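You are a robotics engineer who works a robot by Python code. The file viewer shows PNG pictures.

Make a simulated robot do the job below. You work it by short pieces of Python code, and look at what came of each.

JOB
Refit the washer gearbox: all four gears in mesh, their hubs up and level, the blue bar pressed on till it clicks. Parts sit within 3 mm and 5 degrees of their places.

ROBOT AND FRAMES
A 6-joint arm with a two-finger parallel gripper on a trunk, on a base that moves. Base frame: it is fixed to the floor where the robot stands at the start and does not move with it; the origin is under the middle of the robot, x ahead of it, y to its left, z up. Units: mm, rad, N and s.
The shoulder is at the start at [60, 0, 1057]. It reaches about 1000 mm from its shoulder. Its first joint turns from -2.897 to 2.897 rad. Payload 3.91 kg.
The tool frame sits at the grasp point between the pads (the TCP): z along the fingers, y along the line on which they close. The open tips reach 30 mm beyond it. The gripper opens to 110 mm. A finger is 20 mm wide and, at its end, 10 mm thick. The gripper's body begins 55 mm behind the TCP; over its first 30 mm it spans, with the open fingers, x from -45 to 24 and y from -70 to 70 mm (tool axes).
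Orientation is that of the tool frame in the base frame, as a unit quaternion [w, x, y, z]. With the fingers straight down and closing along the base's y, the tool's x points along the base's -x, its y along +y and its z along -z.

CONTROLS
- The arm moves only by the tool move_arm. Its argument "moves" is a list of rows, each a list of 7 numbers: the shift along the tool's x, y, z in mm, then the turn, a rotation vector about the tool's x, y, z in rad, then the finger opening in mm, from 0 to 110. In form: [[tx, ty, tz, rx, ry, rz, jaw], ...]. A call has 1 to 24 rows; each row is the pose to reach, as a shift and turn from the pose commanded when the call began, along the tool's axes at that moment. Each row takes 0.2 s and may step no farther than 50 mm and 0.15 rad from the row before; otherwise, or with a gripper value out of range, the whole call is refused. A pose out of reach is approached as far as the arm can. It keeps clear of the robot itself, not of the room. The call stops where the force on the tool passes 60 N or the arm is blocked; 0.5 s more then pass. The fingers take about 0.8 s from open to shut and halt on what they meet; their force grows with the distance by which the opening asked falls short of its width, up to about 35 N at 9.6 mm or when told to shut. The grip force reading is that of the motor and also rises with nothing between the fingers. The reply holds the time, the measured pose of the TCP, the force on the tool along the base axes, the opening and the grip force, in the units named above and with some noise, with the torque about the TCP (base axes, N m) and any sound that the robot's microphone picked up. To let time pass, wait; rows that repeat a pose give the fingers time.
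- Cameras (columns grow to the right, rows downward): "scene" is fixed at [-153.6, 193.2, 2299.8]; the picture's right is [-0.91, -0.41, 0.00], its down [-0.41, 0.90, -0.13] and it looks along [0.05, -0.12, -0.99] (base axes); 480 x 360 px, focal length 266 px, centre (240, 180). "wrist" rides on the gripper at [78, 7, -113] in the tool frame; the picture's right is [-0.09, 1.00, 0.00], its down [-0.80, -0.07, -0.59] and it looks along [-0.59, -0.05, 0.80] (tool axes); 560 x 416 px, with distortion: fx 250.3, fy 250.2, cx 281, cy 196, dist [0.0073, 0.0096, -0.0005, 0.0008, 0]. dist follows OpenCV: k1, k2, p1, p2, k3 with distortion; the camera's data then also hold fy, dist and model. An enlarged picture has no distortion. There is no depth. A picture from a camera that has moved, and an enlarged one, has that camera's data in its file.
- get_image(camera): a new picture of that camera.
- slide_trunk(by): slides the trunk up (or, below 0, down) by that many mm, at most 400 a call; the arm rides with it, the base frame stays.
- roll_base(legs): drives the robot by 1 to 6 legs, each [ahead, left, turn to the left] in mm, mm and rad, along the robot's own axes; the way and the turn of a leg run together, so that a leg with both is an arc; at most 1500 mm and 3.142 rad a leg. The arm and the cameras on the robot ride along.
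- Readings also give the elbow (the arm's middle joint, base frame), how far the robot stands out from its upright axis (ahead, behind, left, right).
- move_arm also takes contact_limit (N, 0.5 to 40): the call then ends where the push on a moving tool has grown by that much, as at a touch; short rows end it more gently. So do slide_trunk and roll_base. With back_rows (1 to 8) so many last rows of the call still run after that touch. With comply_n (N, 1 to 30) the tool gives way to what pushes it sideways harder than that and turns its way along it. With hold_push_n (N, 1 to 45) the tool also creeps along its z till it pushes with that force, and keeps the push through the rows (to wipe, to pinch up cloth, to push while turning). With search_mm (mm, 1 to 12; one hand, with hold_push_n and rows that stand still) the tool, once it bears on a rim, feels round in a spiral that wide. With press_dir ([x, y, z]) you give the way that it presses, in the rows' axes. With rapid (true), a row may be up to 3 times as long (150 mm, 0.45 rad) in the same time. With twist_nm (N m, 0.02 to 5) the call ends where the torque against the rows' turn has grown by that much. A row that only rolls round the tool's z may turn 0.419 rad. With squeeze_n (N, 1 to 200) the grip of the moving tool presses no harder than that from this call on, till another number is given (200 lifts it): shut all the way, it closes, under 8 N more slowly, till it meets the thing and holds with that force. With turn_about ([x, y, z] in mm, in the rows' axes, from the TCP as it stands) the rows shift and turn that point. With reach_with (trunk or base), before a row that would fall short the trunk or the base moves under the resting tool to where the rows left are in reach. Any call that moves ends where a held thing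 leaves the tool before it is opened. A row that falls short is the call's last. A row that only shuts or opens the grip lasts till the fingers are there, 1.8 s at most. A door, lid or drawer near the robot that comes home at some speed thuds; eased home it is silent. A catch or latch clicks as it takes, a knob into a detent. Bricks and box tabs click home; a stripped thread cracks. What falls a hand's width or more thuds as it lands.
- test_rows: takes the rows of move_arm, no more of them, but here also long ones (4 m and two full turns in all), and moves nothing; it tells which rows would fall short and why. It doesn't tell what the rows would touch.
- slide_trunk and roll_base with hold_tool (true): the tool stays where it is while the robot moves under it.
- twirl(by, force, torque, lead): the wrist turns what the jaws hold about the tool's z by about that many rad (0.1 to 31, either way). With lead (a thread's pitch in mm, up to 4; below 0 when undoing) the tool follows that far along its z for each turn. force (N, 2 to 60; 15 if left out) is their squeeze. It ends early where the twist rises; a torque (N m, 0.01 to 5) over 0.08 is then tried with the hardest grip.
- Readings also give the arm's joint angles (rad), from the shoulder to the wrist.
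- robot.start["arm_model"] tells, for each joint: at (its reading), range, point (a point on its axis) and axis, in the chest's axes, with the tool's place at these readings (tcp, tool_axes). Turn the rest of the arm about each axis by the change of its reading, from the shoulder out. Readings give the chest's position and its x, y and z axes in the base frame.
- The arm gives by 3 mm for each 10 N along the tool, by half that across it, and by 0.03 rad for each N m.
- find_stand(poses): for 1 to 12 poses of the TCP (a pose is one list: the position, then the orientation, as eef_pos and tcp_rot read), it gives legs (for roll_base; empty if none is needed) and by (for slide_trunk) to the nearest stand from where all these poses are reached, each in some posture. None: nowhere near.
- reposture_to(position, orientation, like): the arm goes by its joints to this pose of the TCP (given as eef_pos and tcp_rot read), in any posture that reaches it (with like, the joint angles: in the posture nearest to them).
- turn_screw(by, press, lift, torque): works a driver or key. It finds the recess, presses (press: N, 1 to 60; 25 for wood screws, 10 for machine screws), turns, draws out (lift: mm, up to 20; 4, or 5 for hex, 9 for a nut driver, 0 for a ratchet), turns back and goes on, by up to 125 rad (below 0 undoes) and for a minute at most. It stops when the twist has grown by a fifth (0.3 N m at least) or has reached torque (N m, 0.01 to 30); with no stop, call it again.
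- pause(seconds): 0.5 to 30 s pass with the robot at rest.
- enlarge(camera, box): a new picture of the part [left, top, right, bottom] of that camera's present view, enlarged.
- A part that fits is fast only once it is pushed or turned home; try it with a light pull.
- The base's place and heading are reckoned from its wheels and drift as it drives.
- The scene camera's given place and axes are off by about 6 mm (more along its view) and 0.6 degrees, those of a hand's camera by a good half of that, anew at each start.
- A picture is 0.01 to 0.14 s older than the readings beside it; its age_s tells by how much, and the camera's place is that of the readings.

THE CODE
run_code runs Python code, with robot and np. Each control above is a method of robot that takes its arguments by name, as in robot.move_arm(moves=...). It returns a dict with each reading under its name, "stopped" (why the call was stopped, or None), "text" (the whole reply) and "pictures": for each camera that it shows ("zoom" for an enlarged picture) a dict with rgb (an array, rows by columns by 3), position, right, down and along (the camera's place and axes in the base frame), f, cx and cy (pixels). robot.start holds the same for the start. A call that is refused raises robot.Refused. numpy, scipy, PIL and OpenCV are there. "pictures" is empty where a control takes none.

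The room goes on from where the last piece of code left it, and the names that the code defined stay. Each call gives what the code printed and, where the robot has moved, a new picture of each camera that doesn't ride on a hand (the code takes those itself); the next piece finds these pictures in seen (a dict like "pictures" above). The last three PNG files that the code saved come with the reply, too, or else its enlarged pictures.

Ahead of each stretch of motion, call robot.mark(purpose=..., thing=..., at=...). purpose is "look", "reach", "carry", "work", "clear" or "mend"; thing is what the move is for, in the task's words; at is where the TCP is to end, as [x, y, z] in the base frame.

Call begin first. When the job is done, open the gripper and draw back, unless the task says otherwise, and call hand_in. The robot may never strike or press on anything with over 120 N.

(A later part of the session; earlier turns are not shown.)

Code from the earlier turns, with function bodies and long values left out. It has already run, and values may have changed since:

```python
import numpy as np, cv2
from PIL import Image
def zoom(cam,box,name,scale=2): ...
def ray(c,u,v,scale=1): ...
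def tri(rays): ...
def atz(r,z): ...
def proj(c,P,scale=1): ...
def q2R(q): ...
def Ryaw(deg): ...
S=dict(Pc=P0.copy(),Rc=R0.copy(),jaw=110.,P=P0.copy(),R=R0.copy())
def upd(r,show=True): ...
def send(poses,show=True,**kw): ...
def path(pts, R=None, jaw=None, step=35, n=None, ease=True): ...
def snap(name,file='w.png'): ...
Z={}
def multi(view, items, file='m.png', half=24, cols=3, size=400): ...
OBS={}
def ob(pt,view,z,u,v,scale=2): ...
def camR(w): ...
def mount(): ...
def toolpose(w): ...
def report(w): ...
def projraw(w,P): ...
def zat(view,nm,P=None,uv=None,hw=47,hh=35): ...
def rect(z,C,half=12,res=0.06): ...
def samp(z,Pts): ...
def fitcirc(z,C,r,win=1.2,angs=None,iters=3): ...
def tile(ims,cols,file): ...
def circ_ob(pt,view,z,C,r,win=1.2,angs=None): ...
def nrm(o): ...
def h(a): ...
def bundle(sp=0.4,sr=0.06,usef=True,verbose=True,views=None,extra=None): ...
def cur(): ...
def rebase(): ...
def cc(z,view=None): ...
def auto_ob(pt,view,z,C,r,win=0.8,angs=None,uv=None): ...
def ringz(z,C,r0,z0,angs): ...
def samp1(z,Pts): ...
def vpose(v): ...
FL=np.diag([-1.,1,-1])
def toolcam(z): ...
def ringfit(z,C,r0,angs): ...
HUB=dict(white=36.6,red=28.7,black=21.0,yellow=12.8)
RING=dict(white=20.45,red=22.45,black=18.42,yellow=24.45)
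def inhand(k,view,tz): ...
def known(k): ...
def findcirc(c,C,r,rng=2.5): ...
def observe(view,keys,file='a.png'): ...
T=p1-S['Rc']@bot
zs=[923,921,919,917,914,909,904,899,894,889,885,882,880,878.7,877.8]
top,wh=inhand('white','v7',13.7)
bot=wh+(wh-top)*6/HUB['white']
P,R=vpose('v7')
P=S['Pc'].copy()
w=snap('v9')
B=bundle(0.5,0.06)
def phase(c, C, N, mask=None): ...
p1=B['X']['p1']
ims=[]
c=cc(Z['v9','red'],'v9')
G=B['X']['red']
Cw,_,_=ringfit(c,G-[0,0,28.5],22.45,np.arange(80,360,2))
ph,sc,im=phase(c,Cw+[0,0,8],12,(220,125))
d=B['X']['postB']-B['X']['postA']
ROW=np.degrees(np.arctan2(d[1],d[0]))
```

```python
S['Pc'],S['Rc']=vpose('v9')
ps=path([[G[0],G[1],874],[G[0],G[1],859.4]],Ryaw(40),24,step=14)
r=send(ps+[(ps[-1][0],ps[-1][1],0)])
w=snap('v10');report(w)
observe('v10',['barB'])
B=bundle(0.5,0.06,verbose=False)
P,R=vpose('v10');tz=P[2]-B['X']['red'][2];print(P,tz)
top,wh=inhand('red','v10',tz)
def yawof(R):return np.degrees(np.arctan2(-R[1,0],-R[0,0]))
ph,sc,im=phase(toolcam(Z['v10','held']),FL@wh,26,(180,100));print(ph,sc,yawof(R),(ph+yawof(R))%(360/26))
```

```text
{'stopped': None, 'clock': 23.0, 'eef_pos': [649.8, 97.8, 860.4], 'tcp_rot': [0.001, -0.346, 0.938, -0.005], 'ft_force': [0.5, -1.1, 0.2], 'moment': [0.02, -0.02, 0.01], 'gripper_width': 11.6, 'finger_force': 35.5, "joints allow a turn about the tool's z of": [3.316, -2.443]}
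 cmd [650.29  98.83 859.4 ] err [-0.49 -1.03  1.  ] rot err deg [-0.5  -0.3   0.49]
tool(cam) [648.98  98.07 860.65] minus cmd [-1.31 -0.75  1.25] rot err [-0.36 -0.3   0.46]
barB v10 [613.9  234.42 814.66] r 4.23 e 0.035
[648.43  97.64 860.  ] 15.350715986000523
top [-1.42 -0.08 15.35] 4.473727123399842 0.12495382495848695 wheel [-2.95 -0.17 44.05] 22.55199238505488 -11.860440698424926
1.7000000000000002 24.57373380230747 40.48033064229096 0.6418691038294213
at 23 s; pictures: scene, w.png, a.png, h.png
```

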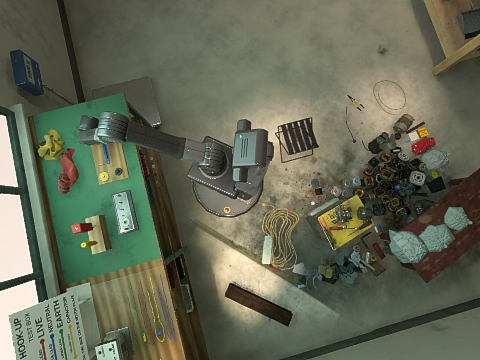

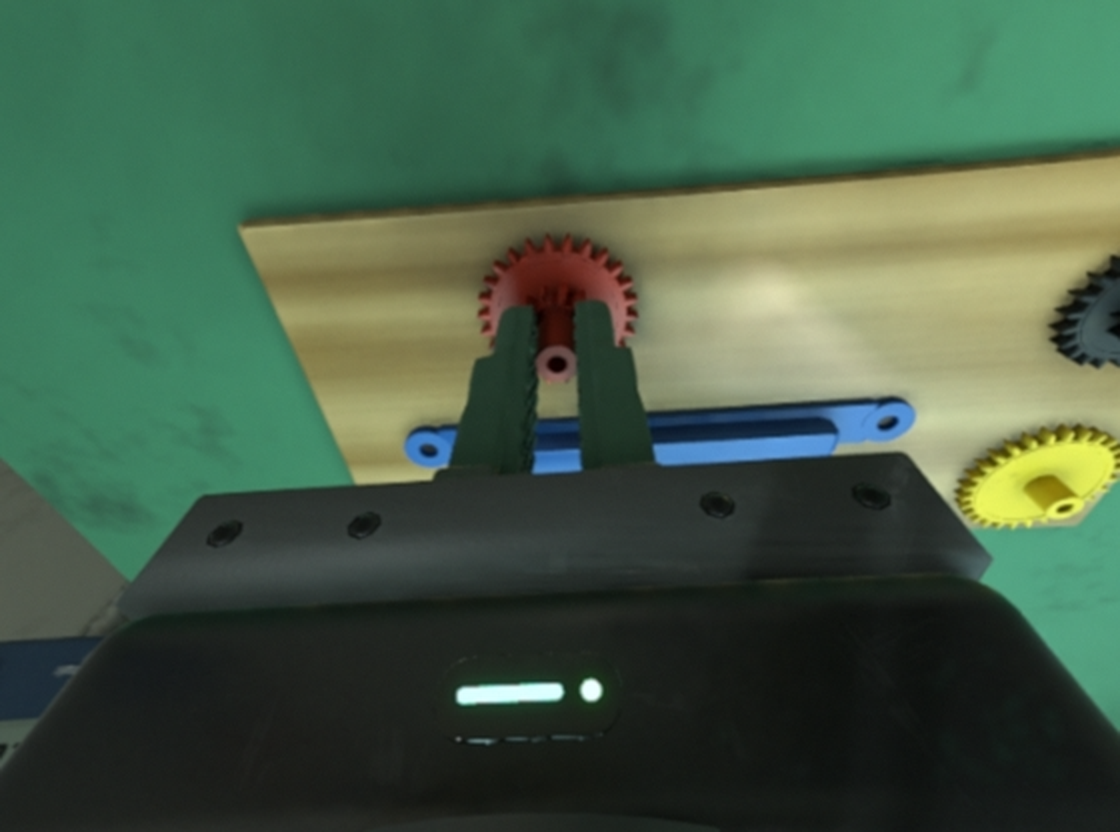

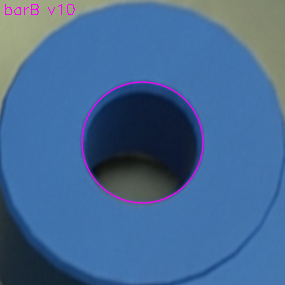

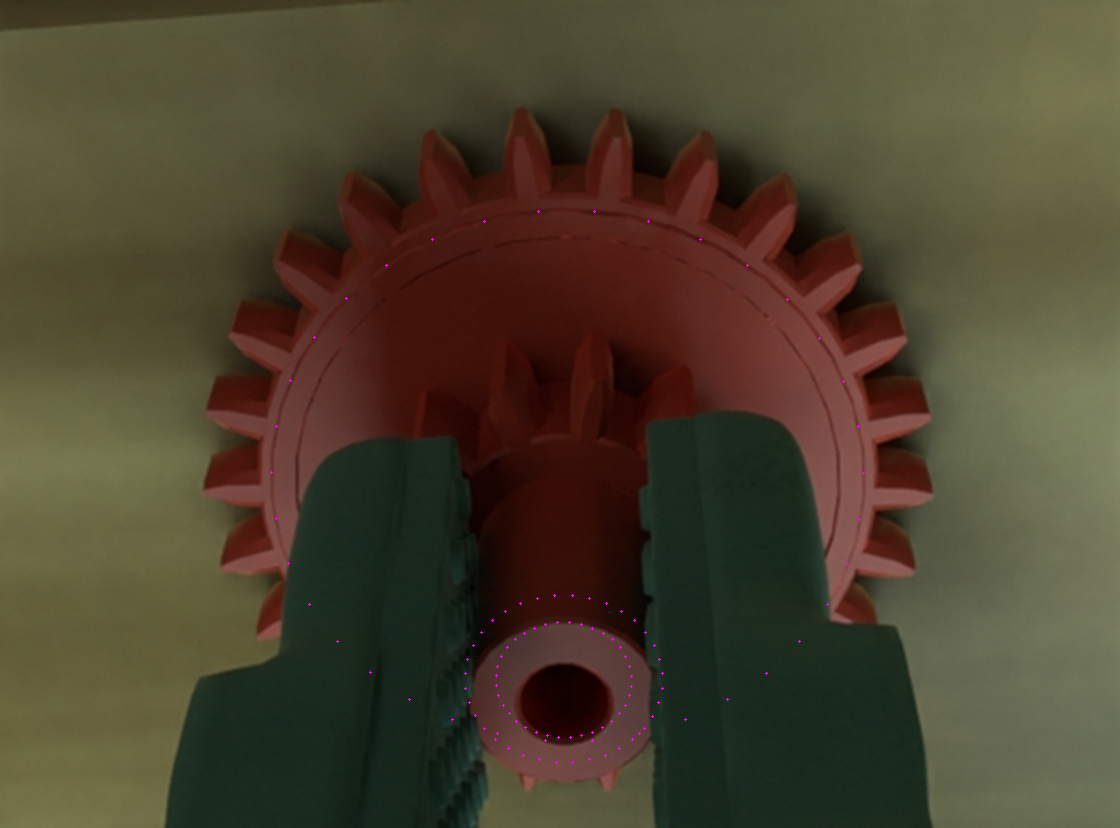

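```python
observe('v10',['barA','yellow'])
B=bundle(0.6,0.06,verbose=False);print(B['dv']['v10'],B['pm'])
def inhand(k,view,tz,C0=(0,0)):
    z=zat(view,'held',uv=(278,155),hw=62,hh=46);c=toolcam(z)
    C=findcirc(c,[-C0[0],C0[1],-tz],3.05,4)
    C,rr,e=fitcirc(c,C,3.1,0.5,iters=3)
    Cw,r2,sc=ringfit(c,[C[0],C[1],-tz-HUB[k]],RING[k],np.arange(90,271,2))
    print('top',FL@C,rr,e,'wheel',FL@Cw,r2,sc)
    im=cv2.resize(z['rgb'],None,fx=2,fy=2,interpolation=cv2.INTER_CUBIC)
    for CC,r_ in((C,rr),(C,6.5),(Cw,r2)):
        for a in np.radians(np.arange(0,360,10)):
            u=proj(c,CC+r_*np.array([np.cos(a),np.sin(a),0]),2);cv2.circle(im,tuple(np.round(u).astype(int).tolist()),1,(255,0,255),-1)
    Image.fromarray(im).save('h.png')
    return FL@C,FL@Cw
HUB.update(red=28.5,black=20.6,yellow=12.4)
P,R=vpose('v10');tz=P[2]-B['X']['red'][2];print(P,tz)
top,wh=inhand('red','v10',tz);print(P+R@top,P+R@wh,B['X']['red'])
```

```text
barA v10 [734.05  91.23 814.89] r 3.94 e 0.038
yellow v10 [595.89 313.01 828.67] r 2.86 e 0.058
[-0.58 -0.45 -0.78  0.03  0.03 -0.02] [  77.79    8.3  -109.97]
[648.4   97.62 859.87] 15.130686842113732
top [-3.15 -0.22 15.13] 3.212051562179711 0.021560515995206586 wheel [-2.7  -0.14 43.63] 22.474073801874823 -12.33524031245449
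[651.02  99.41 844.74] [650.76  99.01 816.24] [650.47  98.97 844.74]
at 23 s; pictures: a.png, h.png
```

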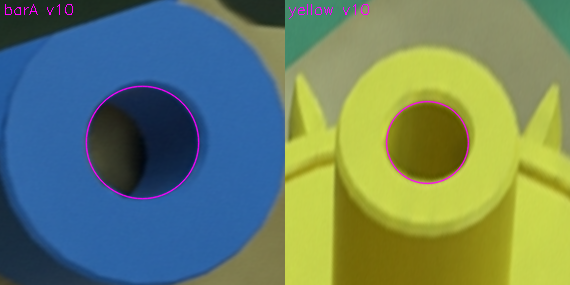

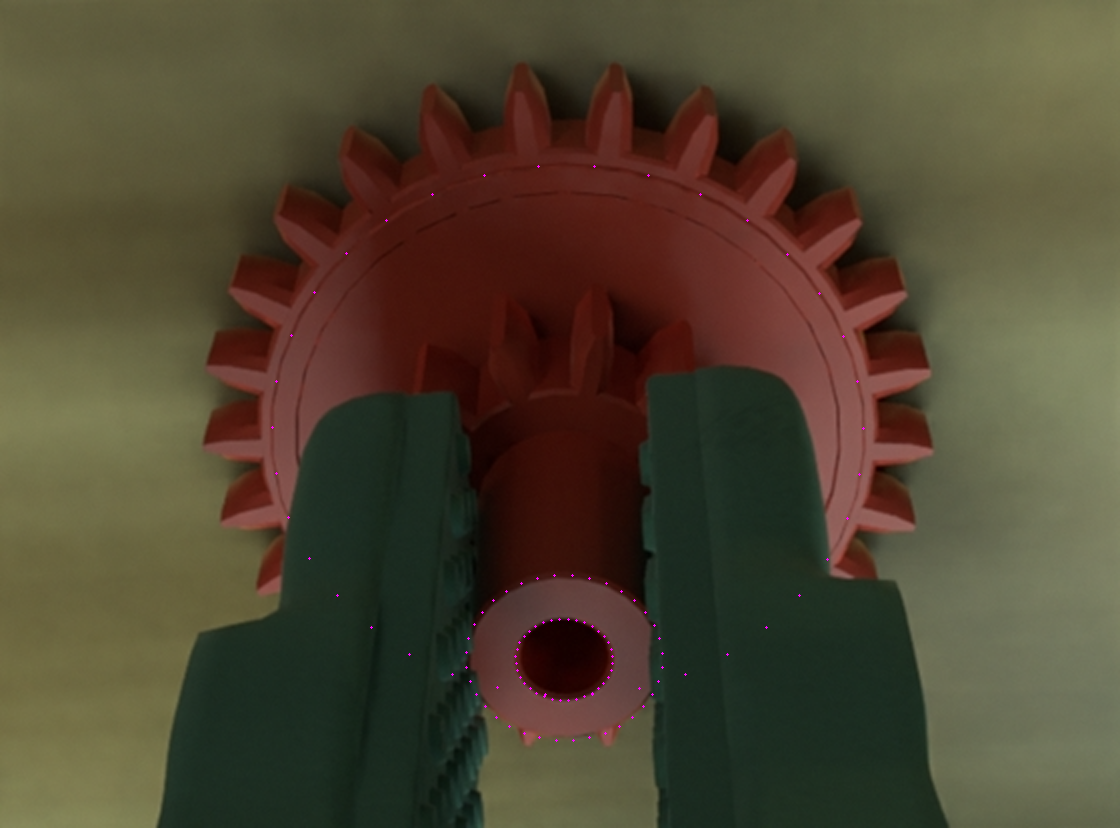

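```python
def meshyaw(php,Np,pht,Nw,near=40):
    f1=(php-(ROW+180))/(360/Np);f2=0.5-f1;pw=360/Nw
    y=ROW+f2*pw-pht
    return y+np.round((near-y)/pw)*pw
def clearance(ps,bot,rad,obst):
    pts=np.array([S['Pc']+S['Rc']@bot]+[p+R@bot for p,R,_ in ps]);t=np.linspace(0,len(pts)-1,500)
    pts=np.stack([np.interp(t,np.arange(len(pts)),pts[:,k]) for k in range(3)],-1);out={}
    for k in obst:
        o=B['X'][k];m=np.hypot(*(pts[:,:2]-o[:2]).T)<rad+8
        if m.any():out[k]=round(float((pts[m,2]-o[2]).min()),1)
    return out
yaw=meshyaw(8.75,10,1.7,26);print(yaw)
bot=wh+np.array([0,0,6.])
T=B['X']['p2']+[0,0,7]-Ryaw(yaw)@bot
S['Pc'],S['Rc']=vpose('v10');P=S['Pc'].copy()
ps=path([P+[0,0,115],T+[30,-36,70],T],Ryaw(yaw),0,step=38)
cl=clearance(ps,bot,28,['black','yellow','postA','p4','p3']);print(cl,len(ps))
assert cl['postA']>15
robot.mark(purpose='carry',thing='red gear',at=[float(T[0]),float(T[1]),880.3])
r=send(ps)
w=snap('v11');report(w)
observe('v11',['postA','p4','p3','p1','postB'])
B=bundle(0.6,0.06,verbose=False)
top,wh=inhand('red','v11',tz,top);bot=wh+np.array([0,0,6.])
P,R=vpose('v11');print('pin',B['X']['p2'],'gear bottom',P+R@bot,'top',P+R@top,B['dv']['v11'])
pht,sc,im=phase(toolcam(Z['v11','held']),FL@wh,26,(180,100));print(pht,sc,yawof(R),meshyaw(8.75,10,pht,26))
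```

```text
42.970059104355016
{'black': 67.2, 'postA': 27.9, 'p4': 30.4, 'p3': 6.9} 17
{'stopped': None, 'clock': 26.9, 'eef_pos': [391.7, 457.2, 923.6], 'tcp_rot': [0.0, -0.365, 0.931, 0.0], 'ft_force': [-0.4, 0.6, -0.9], 'moment': [-0.02, 0.03, 0.0], 'gripper_width': 11.6, 'finger_force': 35.4, "joints allow a turn about the tool's z of": [2.618, -3.316]}
 cmd [387.67 455.61 920.3 ] err [4.03 1.59 3.3 ] rot err deg [ 0.   -0.   -0.15]
tool(cam) [390.46 457.62 922.71] minus cmd [2.79 2.02 2.41] rot err [ 0.14 -0.08 -0.18]
postA v11 [461.44 371.26 877.01] r 2.01 e 0.018
p4 v11 [436.22 401.59 863.93] r 1.52 e 0.014
p3 v11 [411.7  431.22 863.73] r 1.53 e 0.011
p1 v11 [366.22 485.91 863.69] r 1.53 e 0.011
postB v11 [342.5  514.46 876.65] r 2.02 e 0.011
top [-3.17 -0.21 15.13] 3.221531568049199 0.02287463428357639 wheel [-2.74 -0.16 43.63] 22.477137387346552 -16.935661714622736
pin [389.72 457.43 863.64] gear bottom [392.67 459.06 873.28] top [392.97 459.24 907.78] [ 0.03 -0.42  0.19 -0.01 -0.    0.  ]
5.6000000000000005 20.380349197225847 42.78863921398861 39.07005910435501
at 27 s; pictures: scene, w.png, a.png, h.png
```

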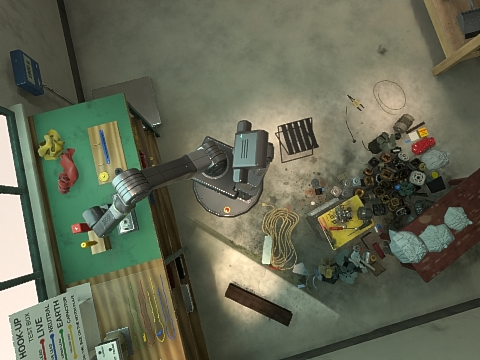

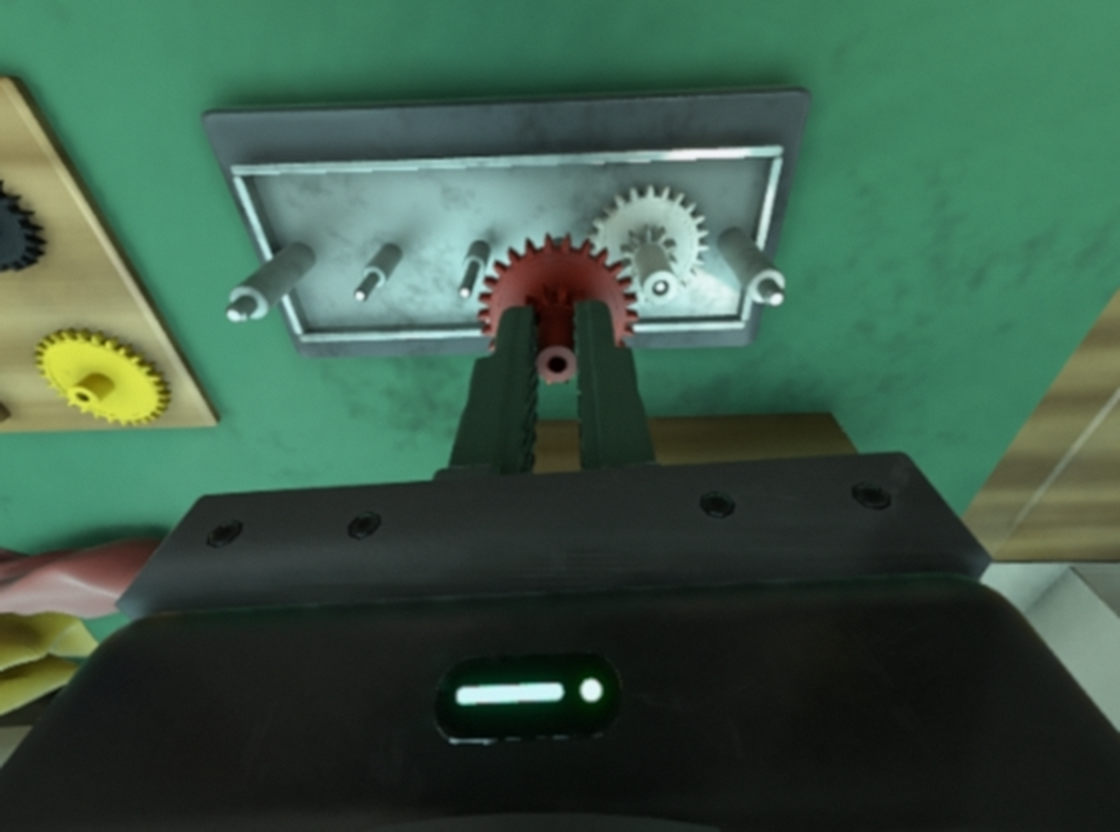

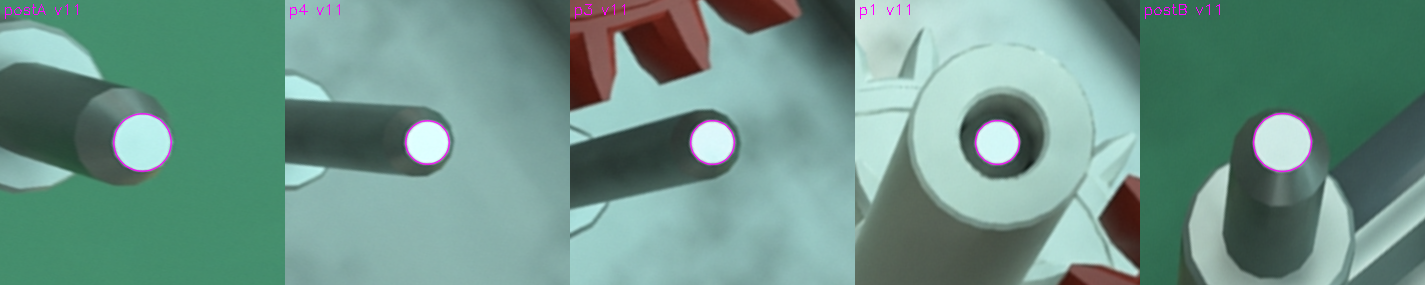

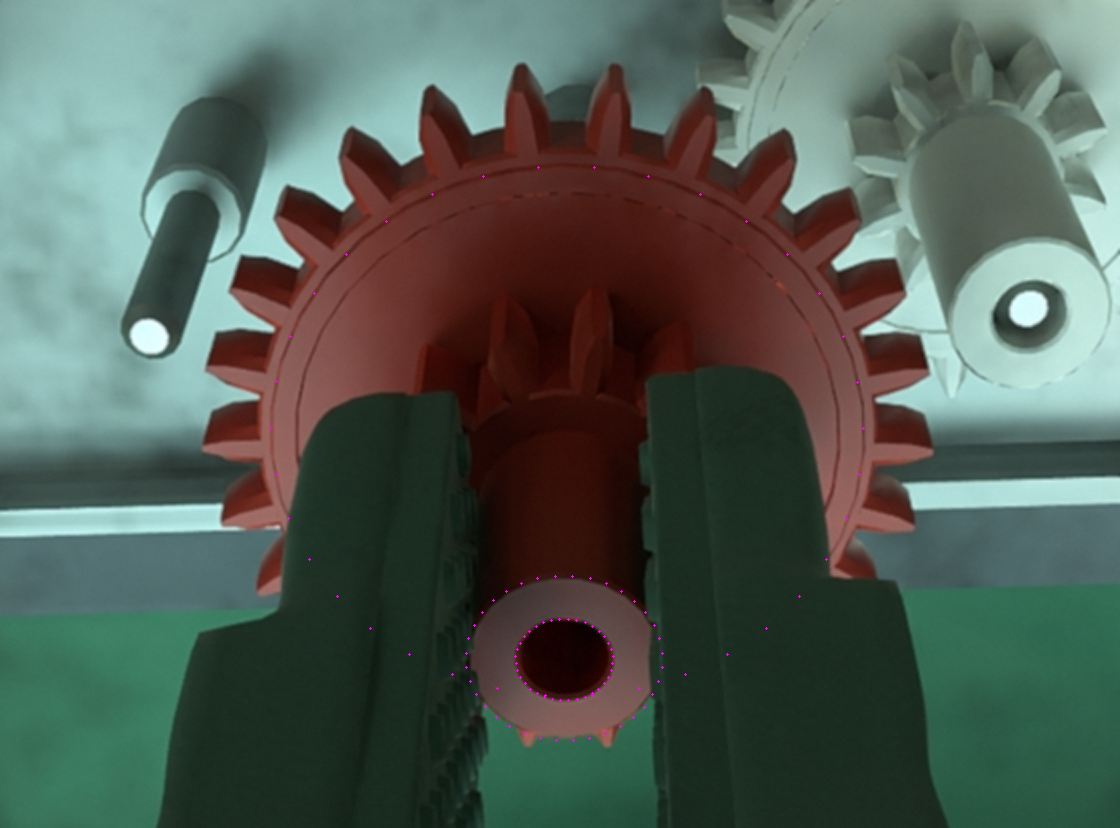

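```python
def locate(view,keys,pin,file=None):
    global B
    w=snap(view,None);report(w)
    import io,contextlib
    with contextlib.redirect_stdout(io.StringIO()) as f: observe(view,keys,file)
    print(' | '.join(l.split()[0]+' '+' '.join(l.split()[-4:]) for l in f.getvalue().splitlines()))
    B=bundle(0.6,0.06,verbose=False)
    P,R=vpose(view);print('pin',B['X'][pin],'gear bottom',P+R@bot,'top',P+R@top,'yaw',yawof(R),B['dv'][view])
S['Pc'],S['Rc']=vpose('v11')
T=B['X']['p2']+[0,0,3]-S['Rc']@bot
r=send([(T+[0,0,2.5],S['Rc'],0),(T,S['Rc'],0)])
locate('v12',['postA','p4','p3','p1','postB'],'p2')
```

```text
{'stopped': None, 'clock': 27.5, 'eef_pos': [387.1, 455.7, 915.0], 'tcp_rot': [0.0, -0.365, 0.931, 0.0], 'ft_force': [-0.3, 0.1, -1.0], 'moment': [0.02, -0.03, 0.0], 'gripper_width': 11.6, 'finger_force': 34.9, "joints allow a turn about the tool's z of": [2.618, -3.316]}
 cmd [387.53 455.57 916.26] err [-0.43  0.13 -1.26] rot err deg [-0.13  0.08  0.03]
tool(cam) [387.78 455.02 914.25] minus cmd [ 0.25 -0.55 -2.02] rot err [-0.17  0.01 -0.04]
postA r 2.01 e 0.011 | p4 r 1.52 e 0.010 | p3 r 1.53 e 0.011 | p1 r 1.53 e 0.012 | postB r 2.01 e 0.010
pin [389.86 457.34 863.62] gear bottom [388.95 457.17 864.82] top [389.27 457.44 899.32] yaw 42.74436298776593 [-1.    0.43  0.21  0.02  0.02 -0.  ]
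at 28 s; pictures: scene, 124_zoom.png, 125_zoom.png, 126_zoom.png
```

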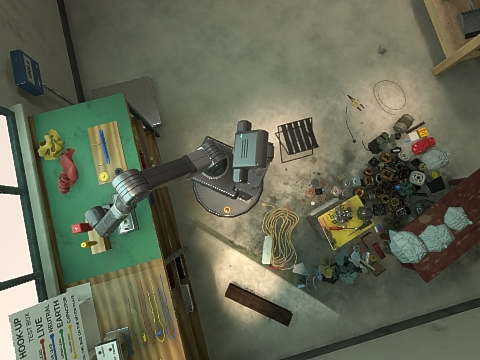

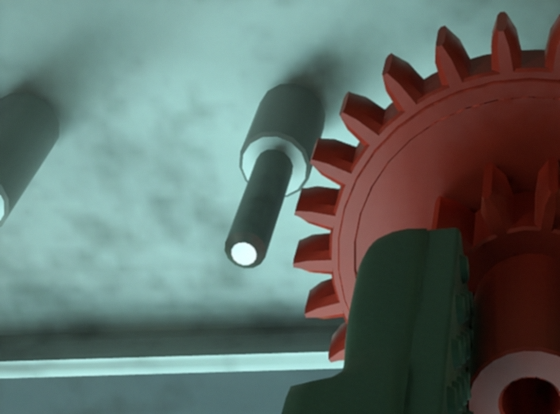

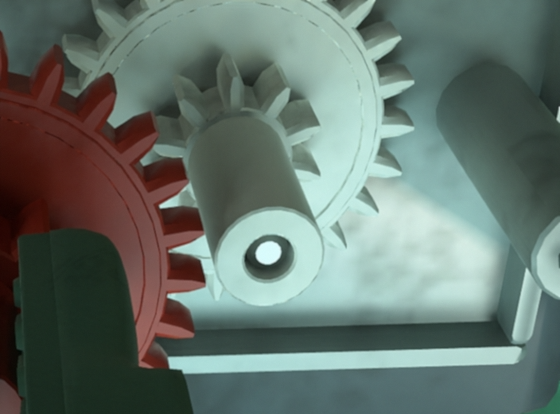

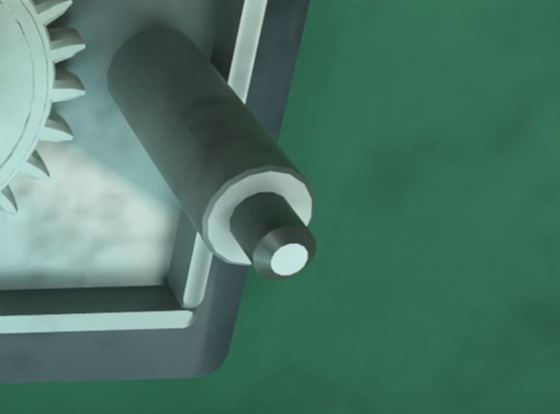

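```python
def insert(view,pin,zb,gain=0.8,lim=6):
    S['Pc'],S['Rc']=vpose(view);b=S['Pc']+S['Rc']@bot
    d=(B['X'][pin]-b)*gain
    return send([(S['Pc']+[d[0],d[1],z-b[2]],S['Rc'],0) for z in zb],contact_limit=lim,show=False)
r=insert('v12','p2',[864.2,862.7,861,858,853,848,843,840,838,836,834,832.3,831,830,829.4])
print(r['stopped'],r['ft_force'])
locate('v13',['postA','p4','p3','p1','postB'],'p2')
_=inhand('red','v13',tz,top)
```

```text
None [1.6, 0.0, 2.2]
tool(cam) [386.84 456.53 880.37] minus cmd [-0.67  0.94  1.34] rot err [ 0.11 -0.12  0.06]
postA r 2.01 e 0.014 | p4 r 1.52 e 0.012 | p3 r 1.53 e 0.012 | p1 r 1.53 e 0.012 | postB r 2.01 e 0.013
pin [389.81 457.43 863.69] gear bottom [389.37 457.68 830.47] top [389.61 457.88 864.97] yaw 42.793259777860534 [ 0.25 -0.66 -0.27  0.    0.   -0.01]
top [-3.15 -0.21 15.13] 3.2407352827991547 0.022570702180834346 wheel [-2.76 -0.17 43.63] 22.488423717891358 -15.111365385440404
at 31 s; pictures: scene, h.png
```

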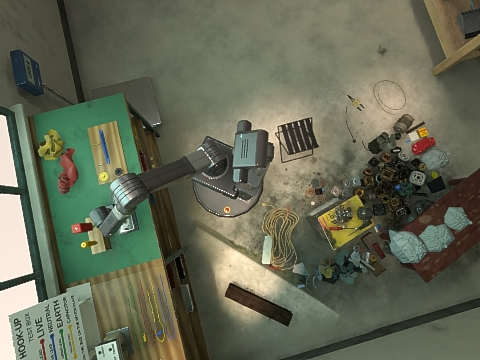

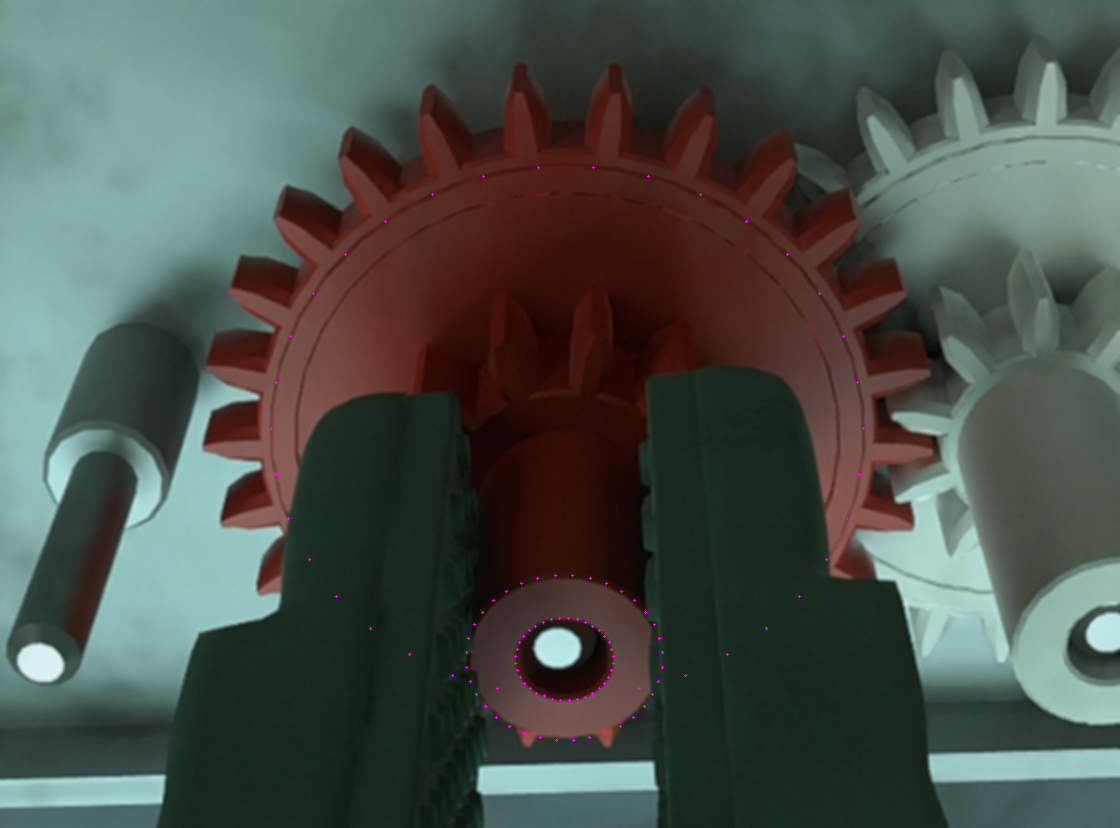

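```python
import io,contextlib
def qobs(view,keys,file=None):
    with contextlib.redirect_stdout(io.StringIO()) as f: observe(view,keys,file)
    print(view,' | '.join(l.split()[0]+' '+' '.join(l.split()[-4:]) for l in f.getvalue().splitlines()))
def release(vfrom,vnew,thing,pin,keys):
    S['Pc'],S['Rc']=vpose(vfrom);P=S['Pc'].copy()
    robot.mark(purpose='clear',thing=thing,at=[float(P[0]),float(P[1]),float(P[2]+28)])
    r=send([(P,S['Rc'],22),(P+[0,0,10],S['Rc'],22),(P+[0,0,28],S['Rc'],22)],show=False)
    print(r['stopped'],r['ft_force'],r['gripper_width'])
    snap(vnew,None);zat(vnew,'g',B['X'][pin]-[0,0,20],hw=62,hh=46);qobs(vnew,keys)
    Image.fromarray(Z[vnew,'g']['rgb']).resize((1120,828),Image.LANCZOS).save('b.png')
    return P
P=release('v13','v14','red gear','p2',['postA','p4','p3','p2','p1','postB'])
G=B['X']['black'].copy()
robot.mark(purpose='reach',thing='black gear',at=[float(G[0]),float(G[1]),856.3])
ps=path([P+[20,-27,75],[G[0]-5,G[1]+7,965],[G[0],G[1],877]],Ryaw(40),28,step=38)
print(clearance(ps,np.array([0,0,30.]),30,['p3','p4','postA']))
r=send(ps)
w=snap('v15');report(w)
qobs('v15',['black','barB','barA'],'a.png')
B=bundle(0.6,0.06,verbose=False);print(vpose('v15')[0],B['dv']['v15'],B['X']['black'])
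```

```text
None [-0.5, -0.8, 0.3] 21.5
v14 postA r 2.01 e 0.013 | p4 r 1.52 e 0.011 | p3 r 1.53 e 0.011 | p2 r 1.55 e 0.011 | p1 r 1.54 e 0.013 | postB r 2.02 e 0.011
{'p3': 14.3, 'p4': 36.8, 'postA': 32.8}
{'stopped': None, 'clock': 35.1, 'eef_pos': [538.2, 255.6, 874.7], 'tcp_rot': [-0.003, -0.342, 0.94, 0.0], 'ft_force': [-0.4, -0.2, -0.4], 'moment': [-0.02, 0.01, -0.01], 'gripper_width': 27.7, 'finger_force': 0.1, "joints allow a turn about the tool's z of": [2.967, -2.793]}
 cmd [535.42 255.67 877.  ] err [ 2.78 -0.07 -2.3 ] rot err deg [-0.12  0.32 -0.01]
tool(cam) [536.32 254.95 875.95] minus cmd [ 0.91 -0.73 -1.05] rot err [ 0.07  0.28 -0.15]
v15 black r 3.24 e 0.019 | barB r 4.17 e 0.046 | barA r 3.74 e 0.095
[536.19 255.19 875.04] [-0.14  0.25 -0.91 -0.01 -0.01  0.14] [535.39 255.64 836.98]
at 35 s; pictures: scene, b.png, w.png, a.png
```

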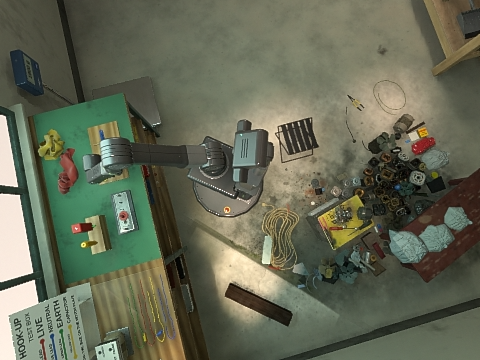

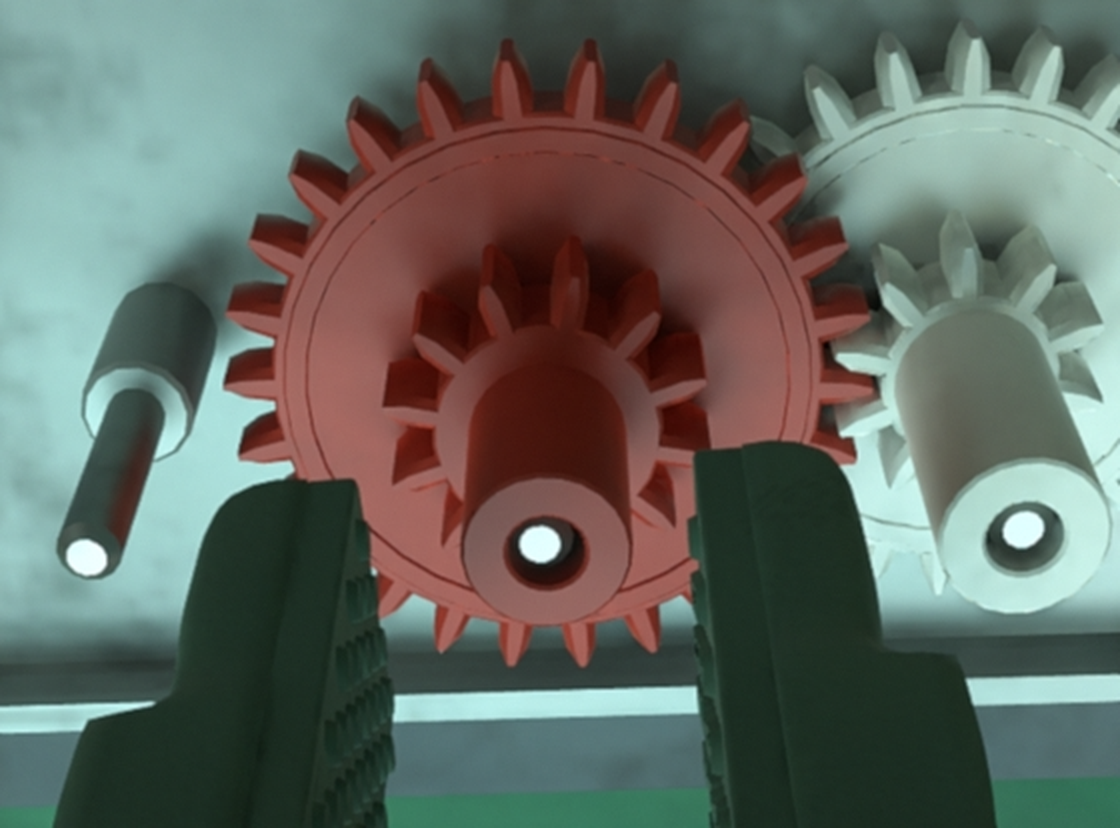

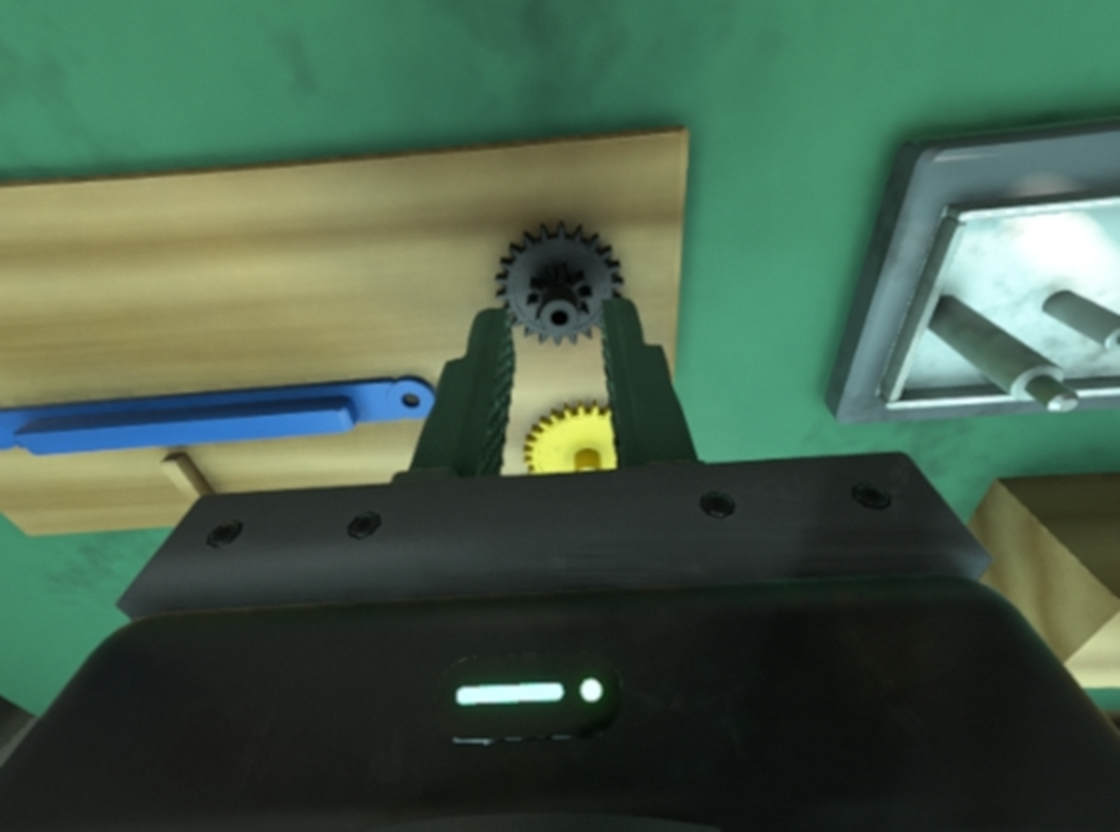

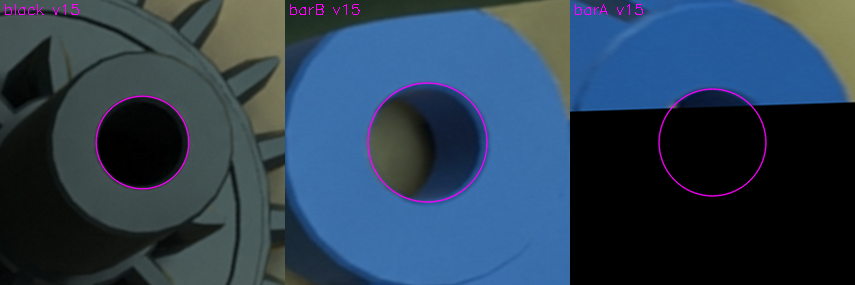

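```python
del OBS['barA']['v15']
qobs('v15',['postA'])
B=bundle(0.6,0.06,verbose=False);G=B['X']['black'].copy();print(vpose('v15')[0],B['dv']['v15'],G)
ims=[]
c=cc(Z['v14','g'],'v14');p=B['X']['p2']
Cw,_,_=ringfit(c,[p[0],p[1],836.8],22.45,np.arange(80,360,2));print(Cw,p)
php,sc,im=phase(c,Cw+[0,0,8.3],12,(220,125));ims.append(im);print('red pinion',php,sc)
c=cc(Z['v15','black'],'v15')
Cw,_,_=ringfit(c,G-[0,0,20.6],18.42,np.arange(80,360,2));print(Cw,G)
phw,sc,im=phase(c,Cw,22);ims.append(im);print('black wheel',phw,sc,'yaw',meshyaw(php,12,phw-40,22))
S['Pc'],S['Rc']=vpose('v15')
ps=path([[G[0],G[1],866],[G[0],G[1],G[2]+19.6]],None,22,step=12)
r=send(ps+[(ps[-1][0],ps[-1][1],0)])
w=snap('v16',None);report(w)
qobs('v16',['barB'])
B=bundle(0.6,0.06,verbose=False)
P,R=vpose('v16');tz=P[2]-B['X']['black'][2];print(P,tz)
top,wh=inhand('black','v16',tz)
pht,sc,im=phase(toolcam(Z['v16','held']),FL@wh,22,(180,80));ims.append(im);print(pht,sc,yawof(R),(pht+yawof(R))%(360/22),meshyaw(php,12,pht,22))
tile([cv2.resize(i,(460,460)) for i in ims],3,'a.png')
```

```text
v15 postA r 2.01 e 0.020
[536.1  255.2  874.95] [-0.23  0.25 -1.   -0.02 -0.04  0.12] [535.37 255.67 836.88]
[389.25 457.58 836.8 ] [389.73 457.37 863.78]
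red pinion 28.400000000000002 29.38037522284723
[535.26 255.6  816.28] [535.37 255.67 836.88]
black wheel 0.5 23.926378135898695 yaw 36.26077304071947
{'stopped': None, 'clock': 36.5, 'eef_pos': [536.1, 257.3, 857.2], 'tcp_rot': [0.0, -0.341, 0.94, 0.0], 'ft_force': [-0.8, -0.7, 3.3], 'moment': [0.05, -0.03, -0.01], 'gripper_width': 11.7, 'finger_force': 35.3, "joints allow a turn about the tool's z of": [2.967, -2.793]}
 cmd [535.37 255.67 856.48] err [0.73 1.63 0.72] rot err deg [-0.05 -0.24 -0.09]
tool(cam) [534.83 257.79 856.69] minus cmd [-0.54  2.12  0.21] rot err [ 0.04 -0.17 -0.12]
v16 barB r 3.93 e 0.035
[535.23 256.85 856.96] 20.164547753275542
top [ 0.06 -0.15 20.16] 3.2062169852622677 0.018207408260028313 wheel [ 0.35 -0.16 40.76] 18.34780904302026 -10.803300801346227
9.8 24.14521057958529 39.83835402676222 0.5474449358531253 36.05168213162858
at 37 s; pictures: scene, h.png, a.png
```

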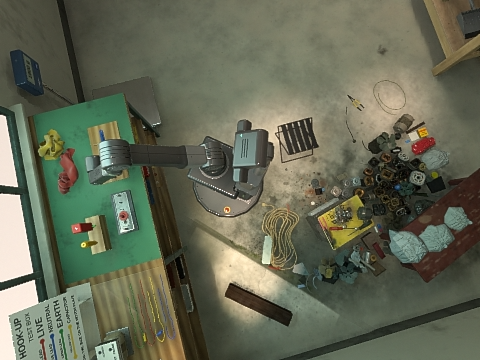

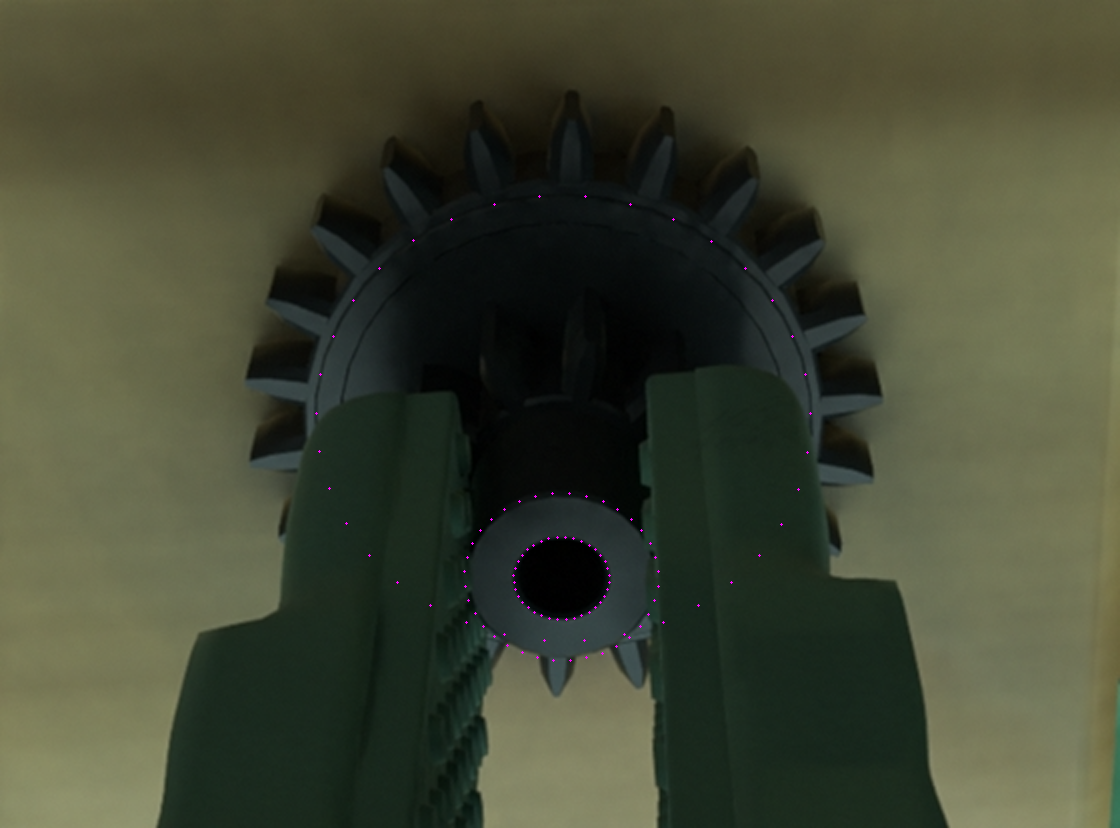

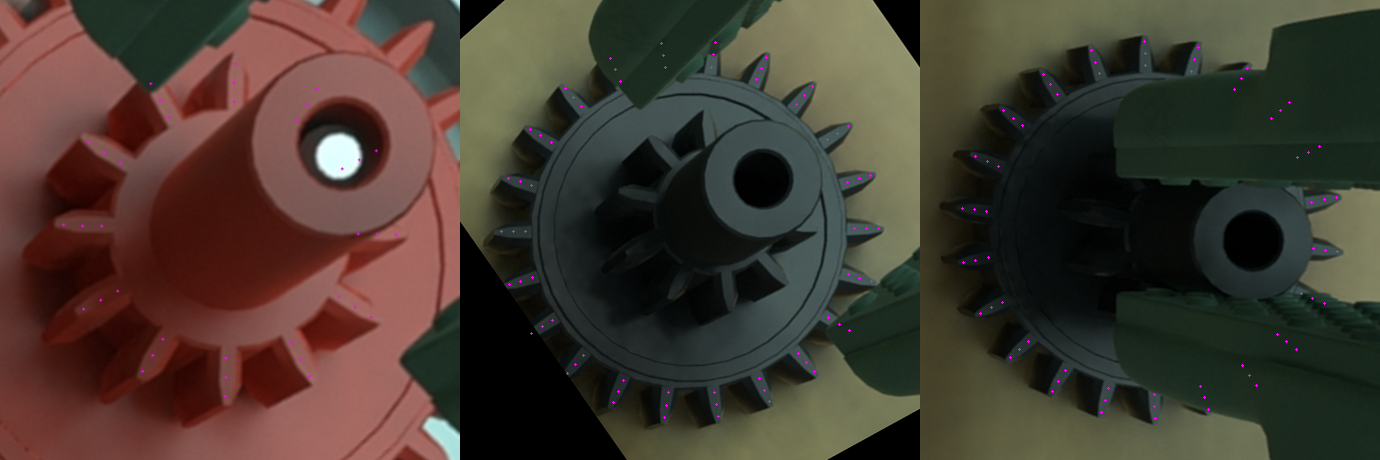

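```python
yaw=meshyaw(php,12,pht,22)
bot=wh+np.array([0,0,6.])
T=B['X']['p3']+[0,0,7]-Ryaw(yaw)@bot
S['Pc'],S['Rc']=vpose('v16');P=S['Pc'].copy()
ps=path([P+[0,0,110],T+[15,-18,60],T],Ryaw(yaw),0,step=34)
cl=clearance(ps,bot,24,['yellow','postA','p4','p2']);print(cl,len(ps))
assert cl['postA']>15
robot.mark(purpose='carry',thing='black gear',at=[float(T[0]),float(T[1]),885.5])
r=send(ps)
locate('v17',['postA','p4','p2','p1','postB'],'p3','a.png')
top,wh=inhand('black','v17',tz,top)
```

```text
{'postA': 25.7, 'p4': 17.0} 11
{'stopped': None, 'clock': 39.3, 'eef_pos': [413.6, 431.4, 919.3], 'tcp_rot': [-0.002, -0.311, 0.951, -0.002], 'ft_force': [0.3, 0.2, -0.4], 'moment': [-0.02, 0.05, -0.01], 'gripper_width': 11.7, 'finger_force': 34.8, "joints allow a turn about the tool's z of": [2.618, -3.316]}
 cmd [411.93 431.15 917.7 ] err [1.67 0.25 1.6 ] rot err deg [-0.29  0.15  0.17]
tool(cam) [412.75 431.13 917.4 ] minus cmd [ 0.82 -0.01 -0.3 ] rot err [-0.04  0.15  0.06]
postA r 2.00 e 0.011 | p4 r 1.52 e 0.011 | p2 r 1.53 e 0.012 | p1 r 1.52 e 0.012 | postB r 2.00 e 0.014
pin [411.83 430.81 863.88] gear bottom [411.38 430.61 871.39] top [411.67 430.81 897.99] yaw 36.15725920852294 [-1.07 -0.15  0.75 -0.02 -0.01  0.04]
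top [ 0.06 -0.15 20.16] 3.2051092211479175 0.019045121277803556 wheel [ 0.32 -0.14 40.76] 18.36233686513951 -12.428637010151817
at 39 s; pictures: scene, a.png, h.png
```

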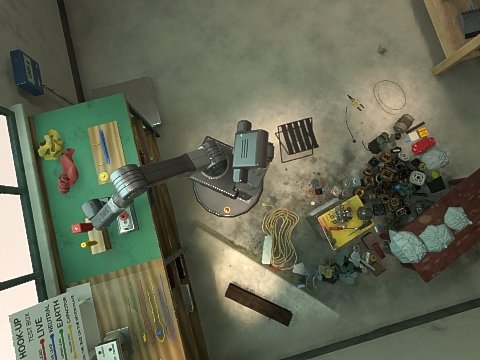

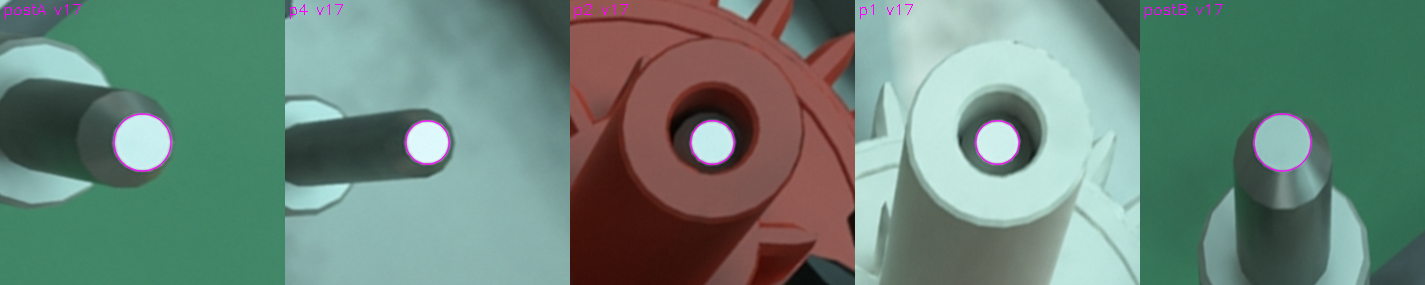

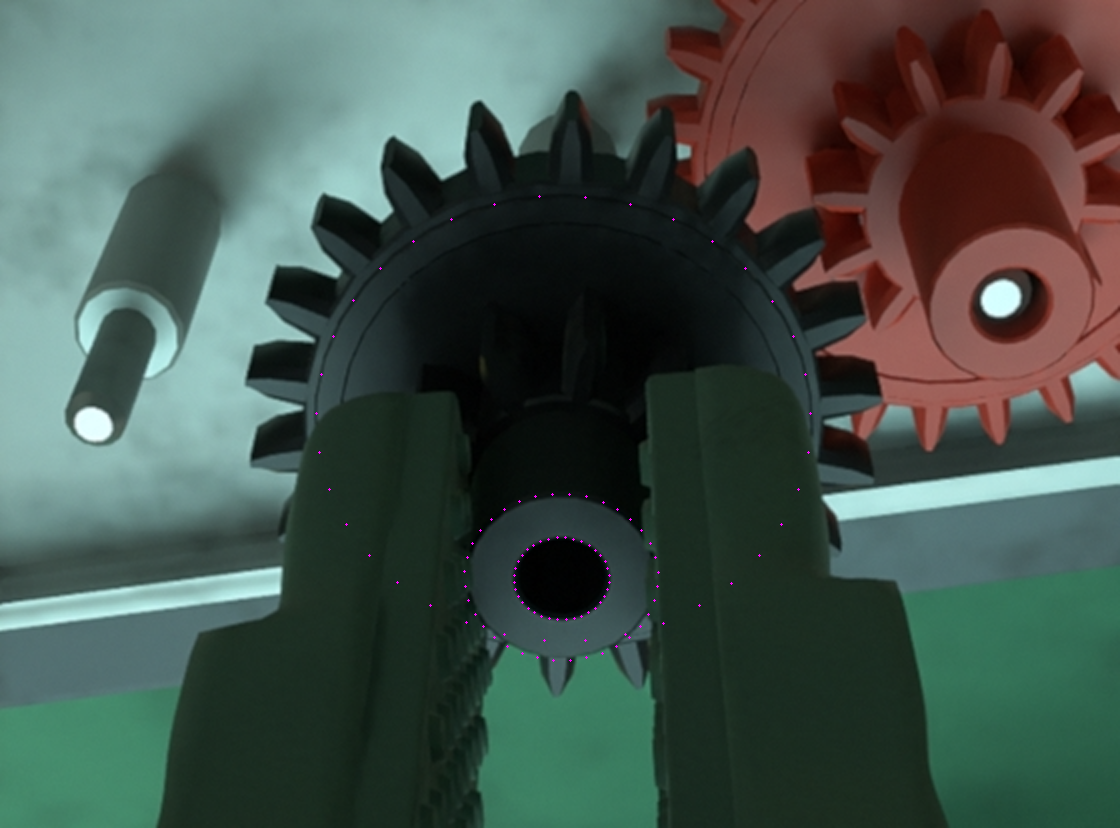

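```python
r=insert('v17','p3',[868,865.5,863.5,861.5,858,853,849,846,844,842,840.3,839,838.2,837.7])
print(r['stopped'],r['ft_force'])
locate('v18',['postA','p4','p2','p1','postB'],'p3')
_=inhand('black','v18',tz,top)
```

```text
None [0.8, 0.8, 2.4]
tool(cam) [412.12 429.85 886.05] minus cmd [ 0.08 -1.3   1.59] rot err [ 0.02 -0.03 -0.03]
postA r 2.01 e 0.019 | p4 r 1.53 e 0.012 | p2 r 1.54 e 0.011 | p1 r 1.53 e 0.012 | postB r 2.01 e 0.012
pin [411.82 430.73 863.98] gear bottom [411.59 430.17 839.07] top [411.86 430.38 865.67] yaw 36.16578614830039 [-0.28  0.71 -0.22 -0.03 -0.02  0.03]
top [ 0.07 -0.14 20.16] 3.2193280829674324 0.018009112746929734 wheel [ 0.29 -0.14 40.76] 18.379850350084084 -13.105422162240906
at 42 s; pictures: scene, h.png
```

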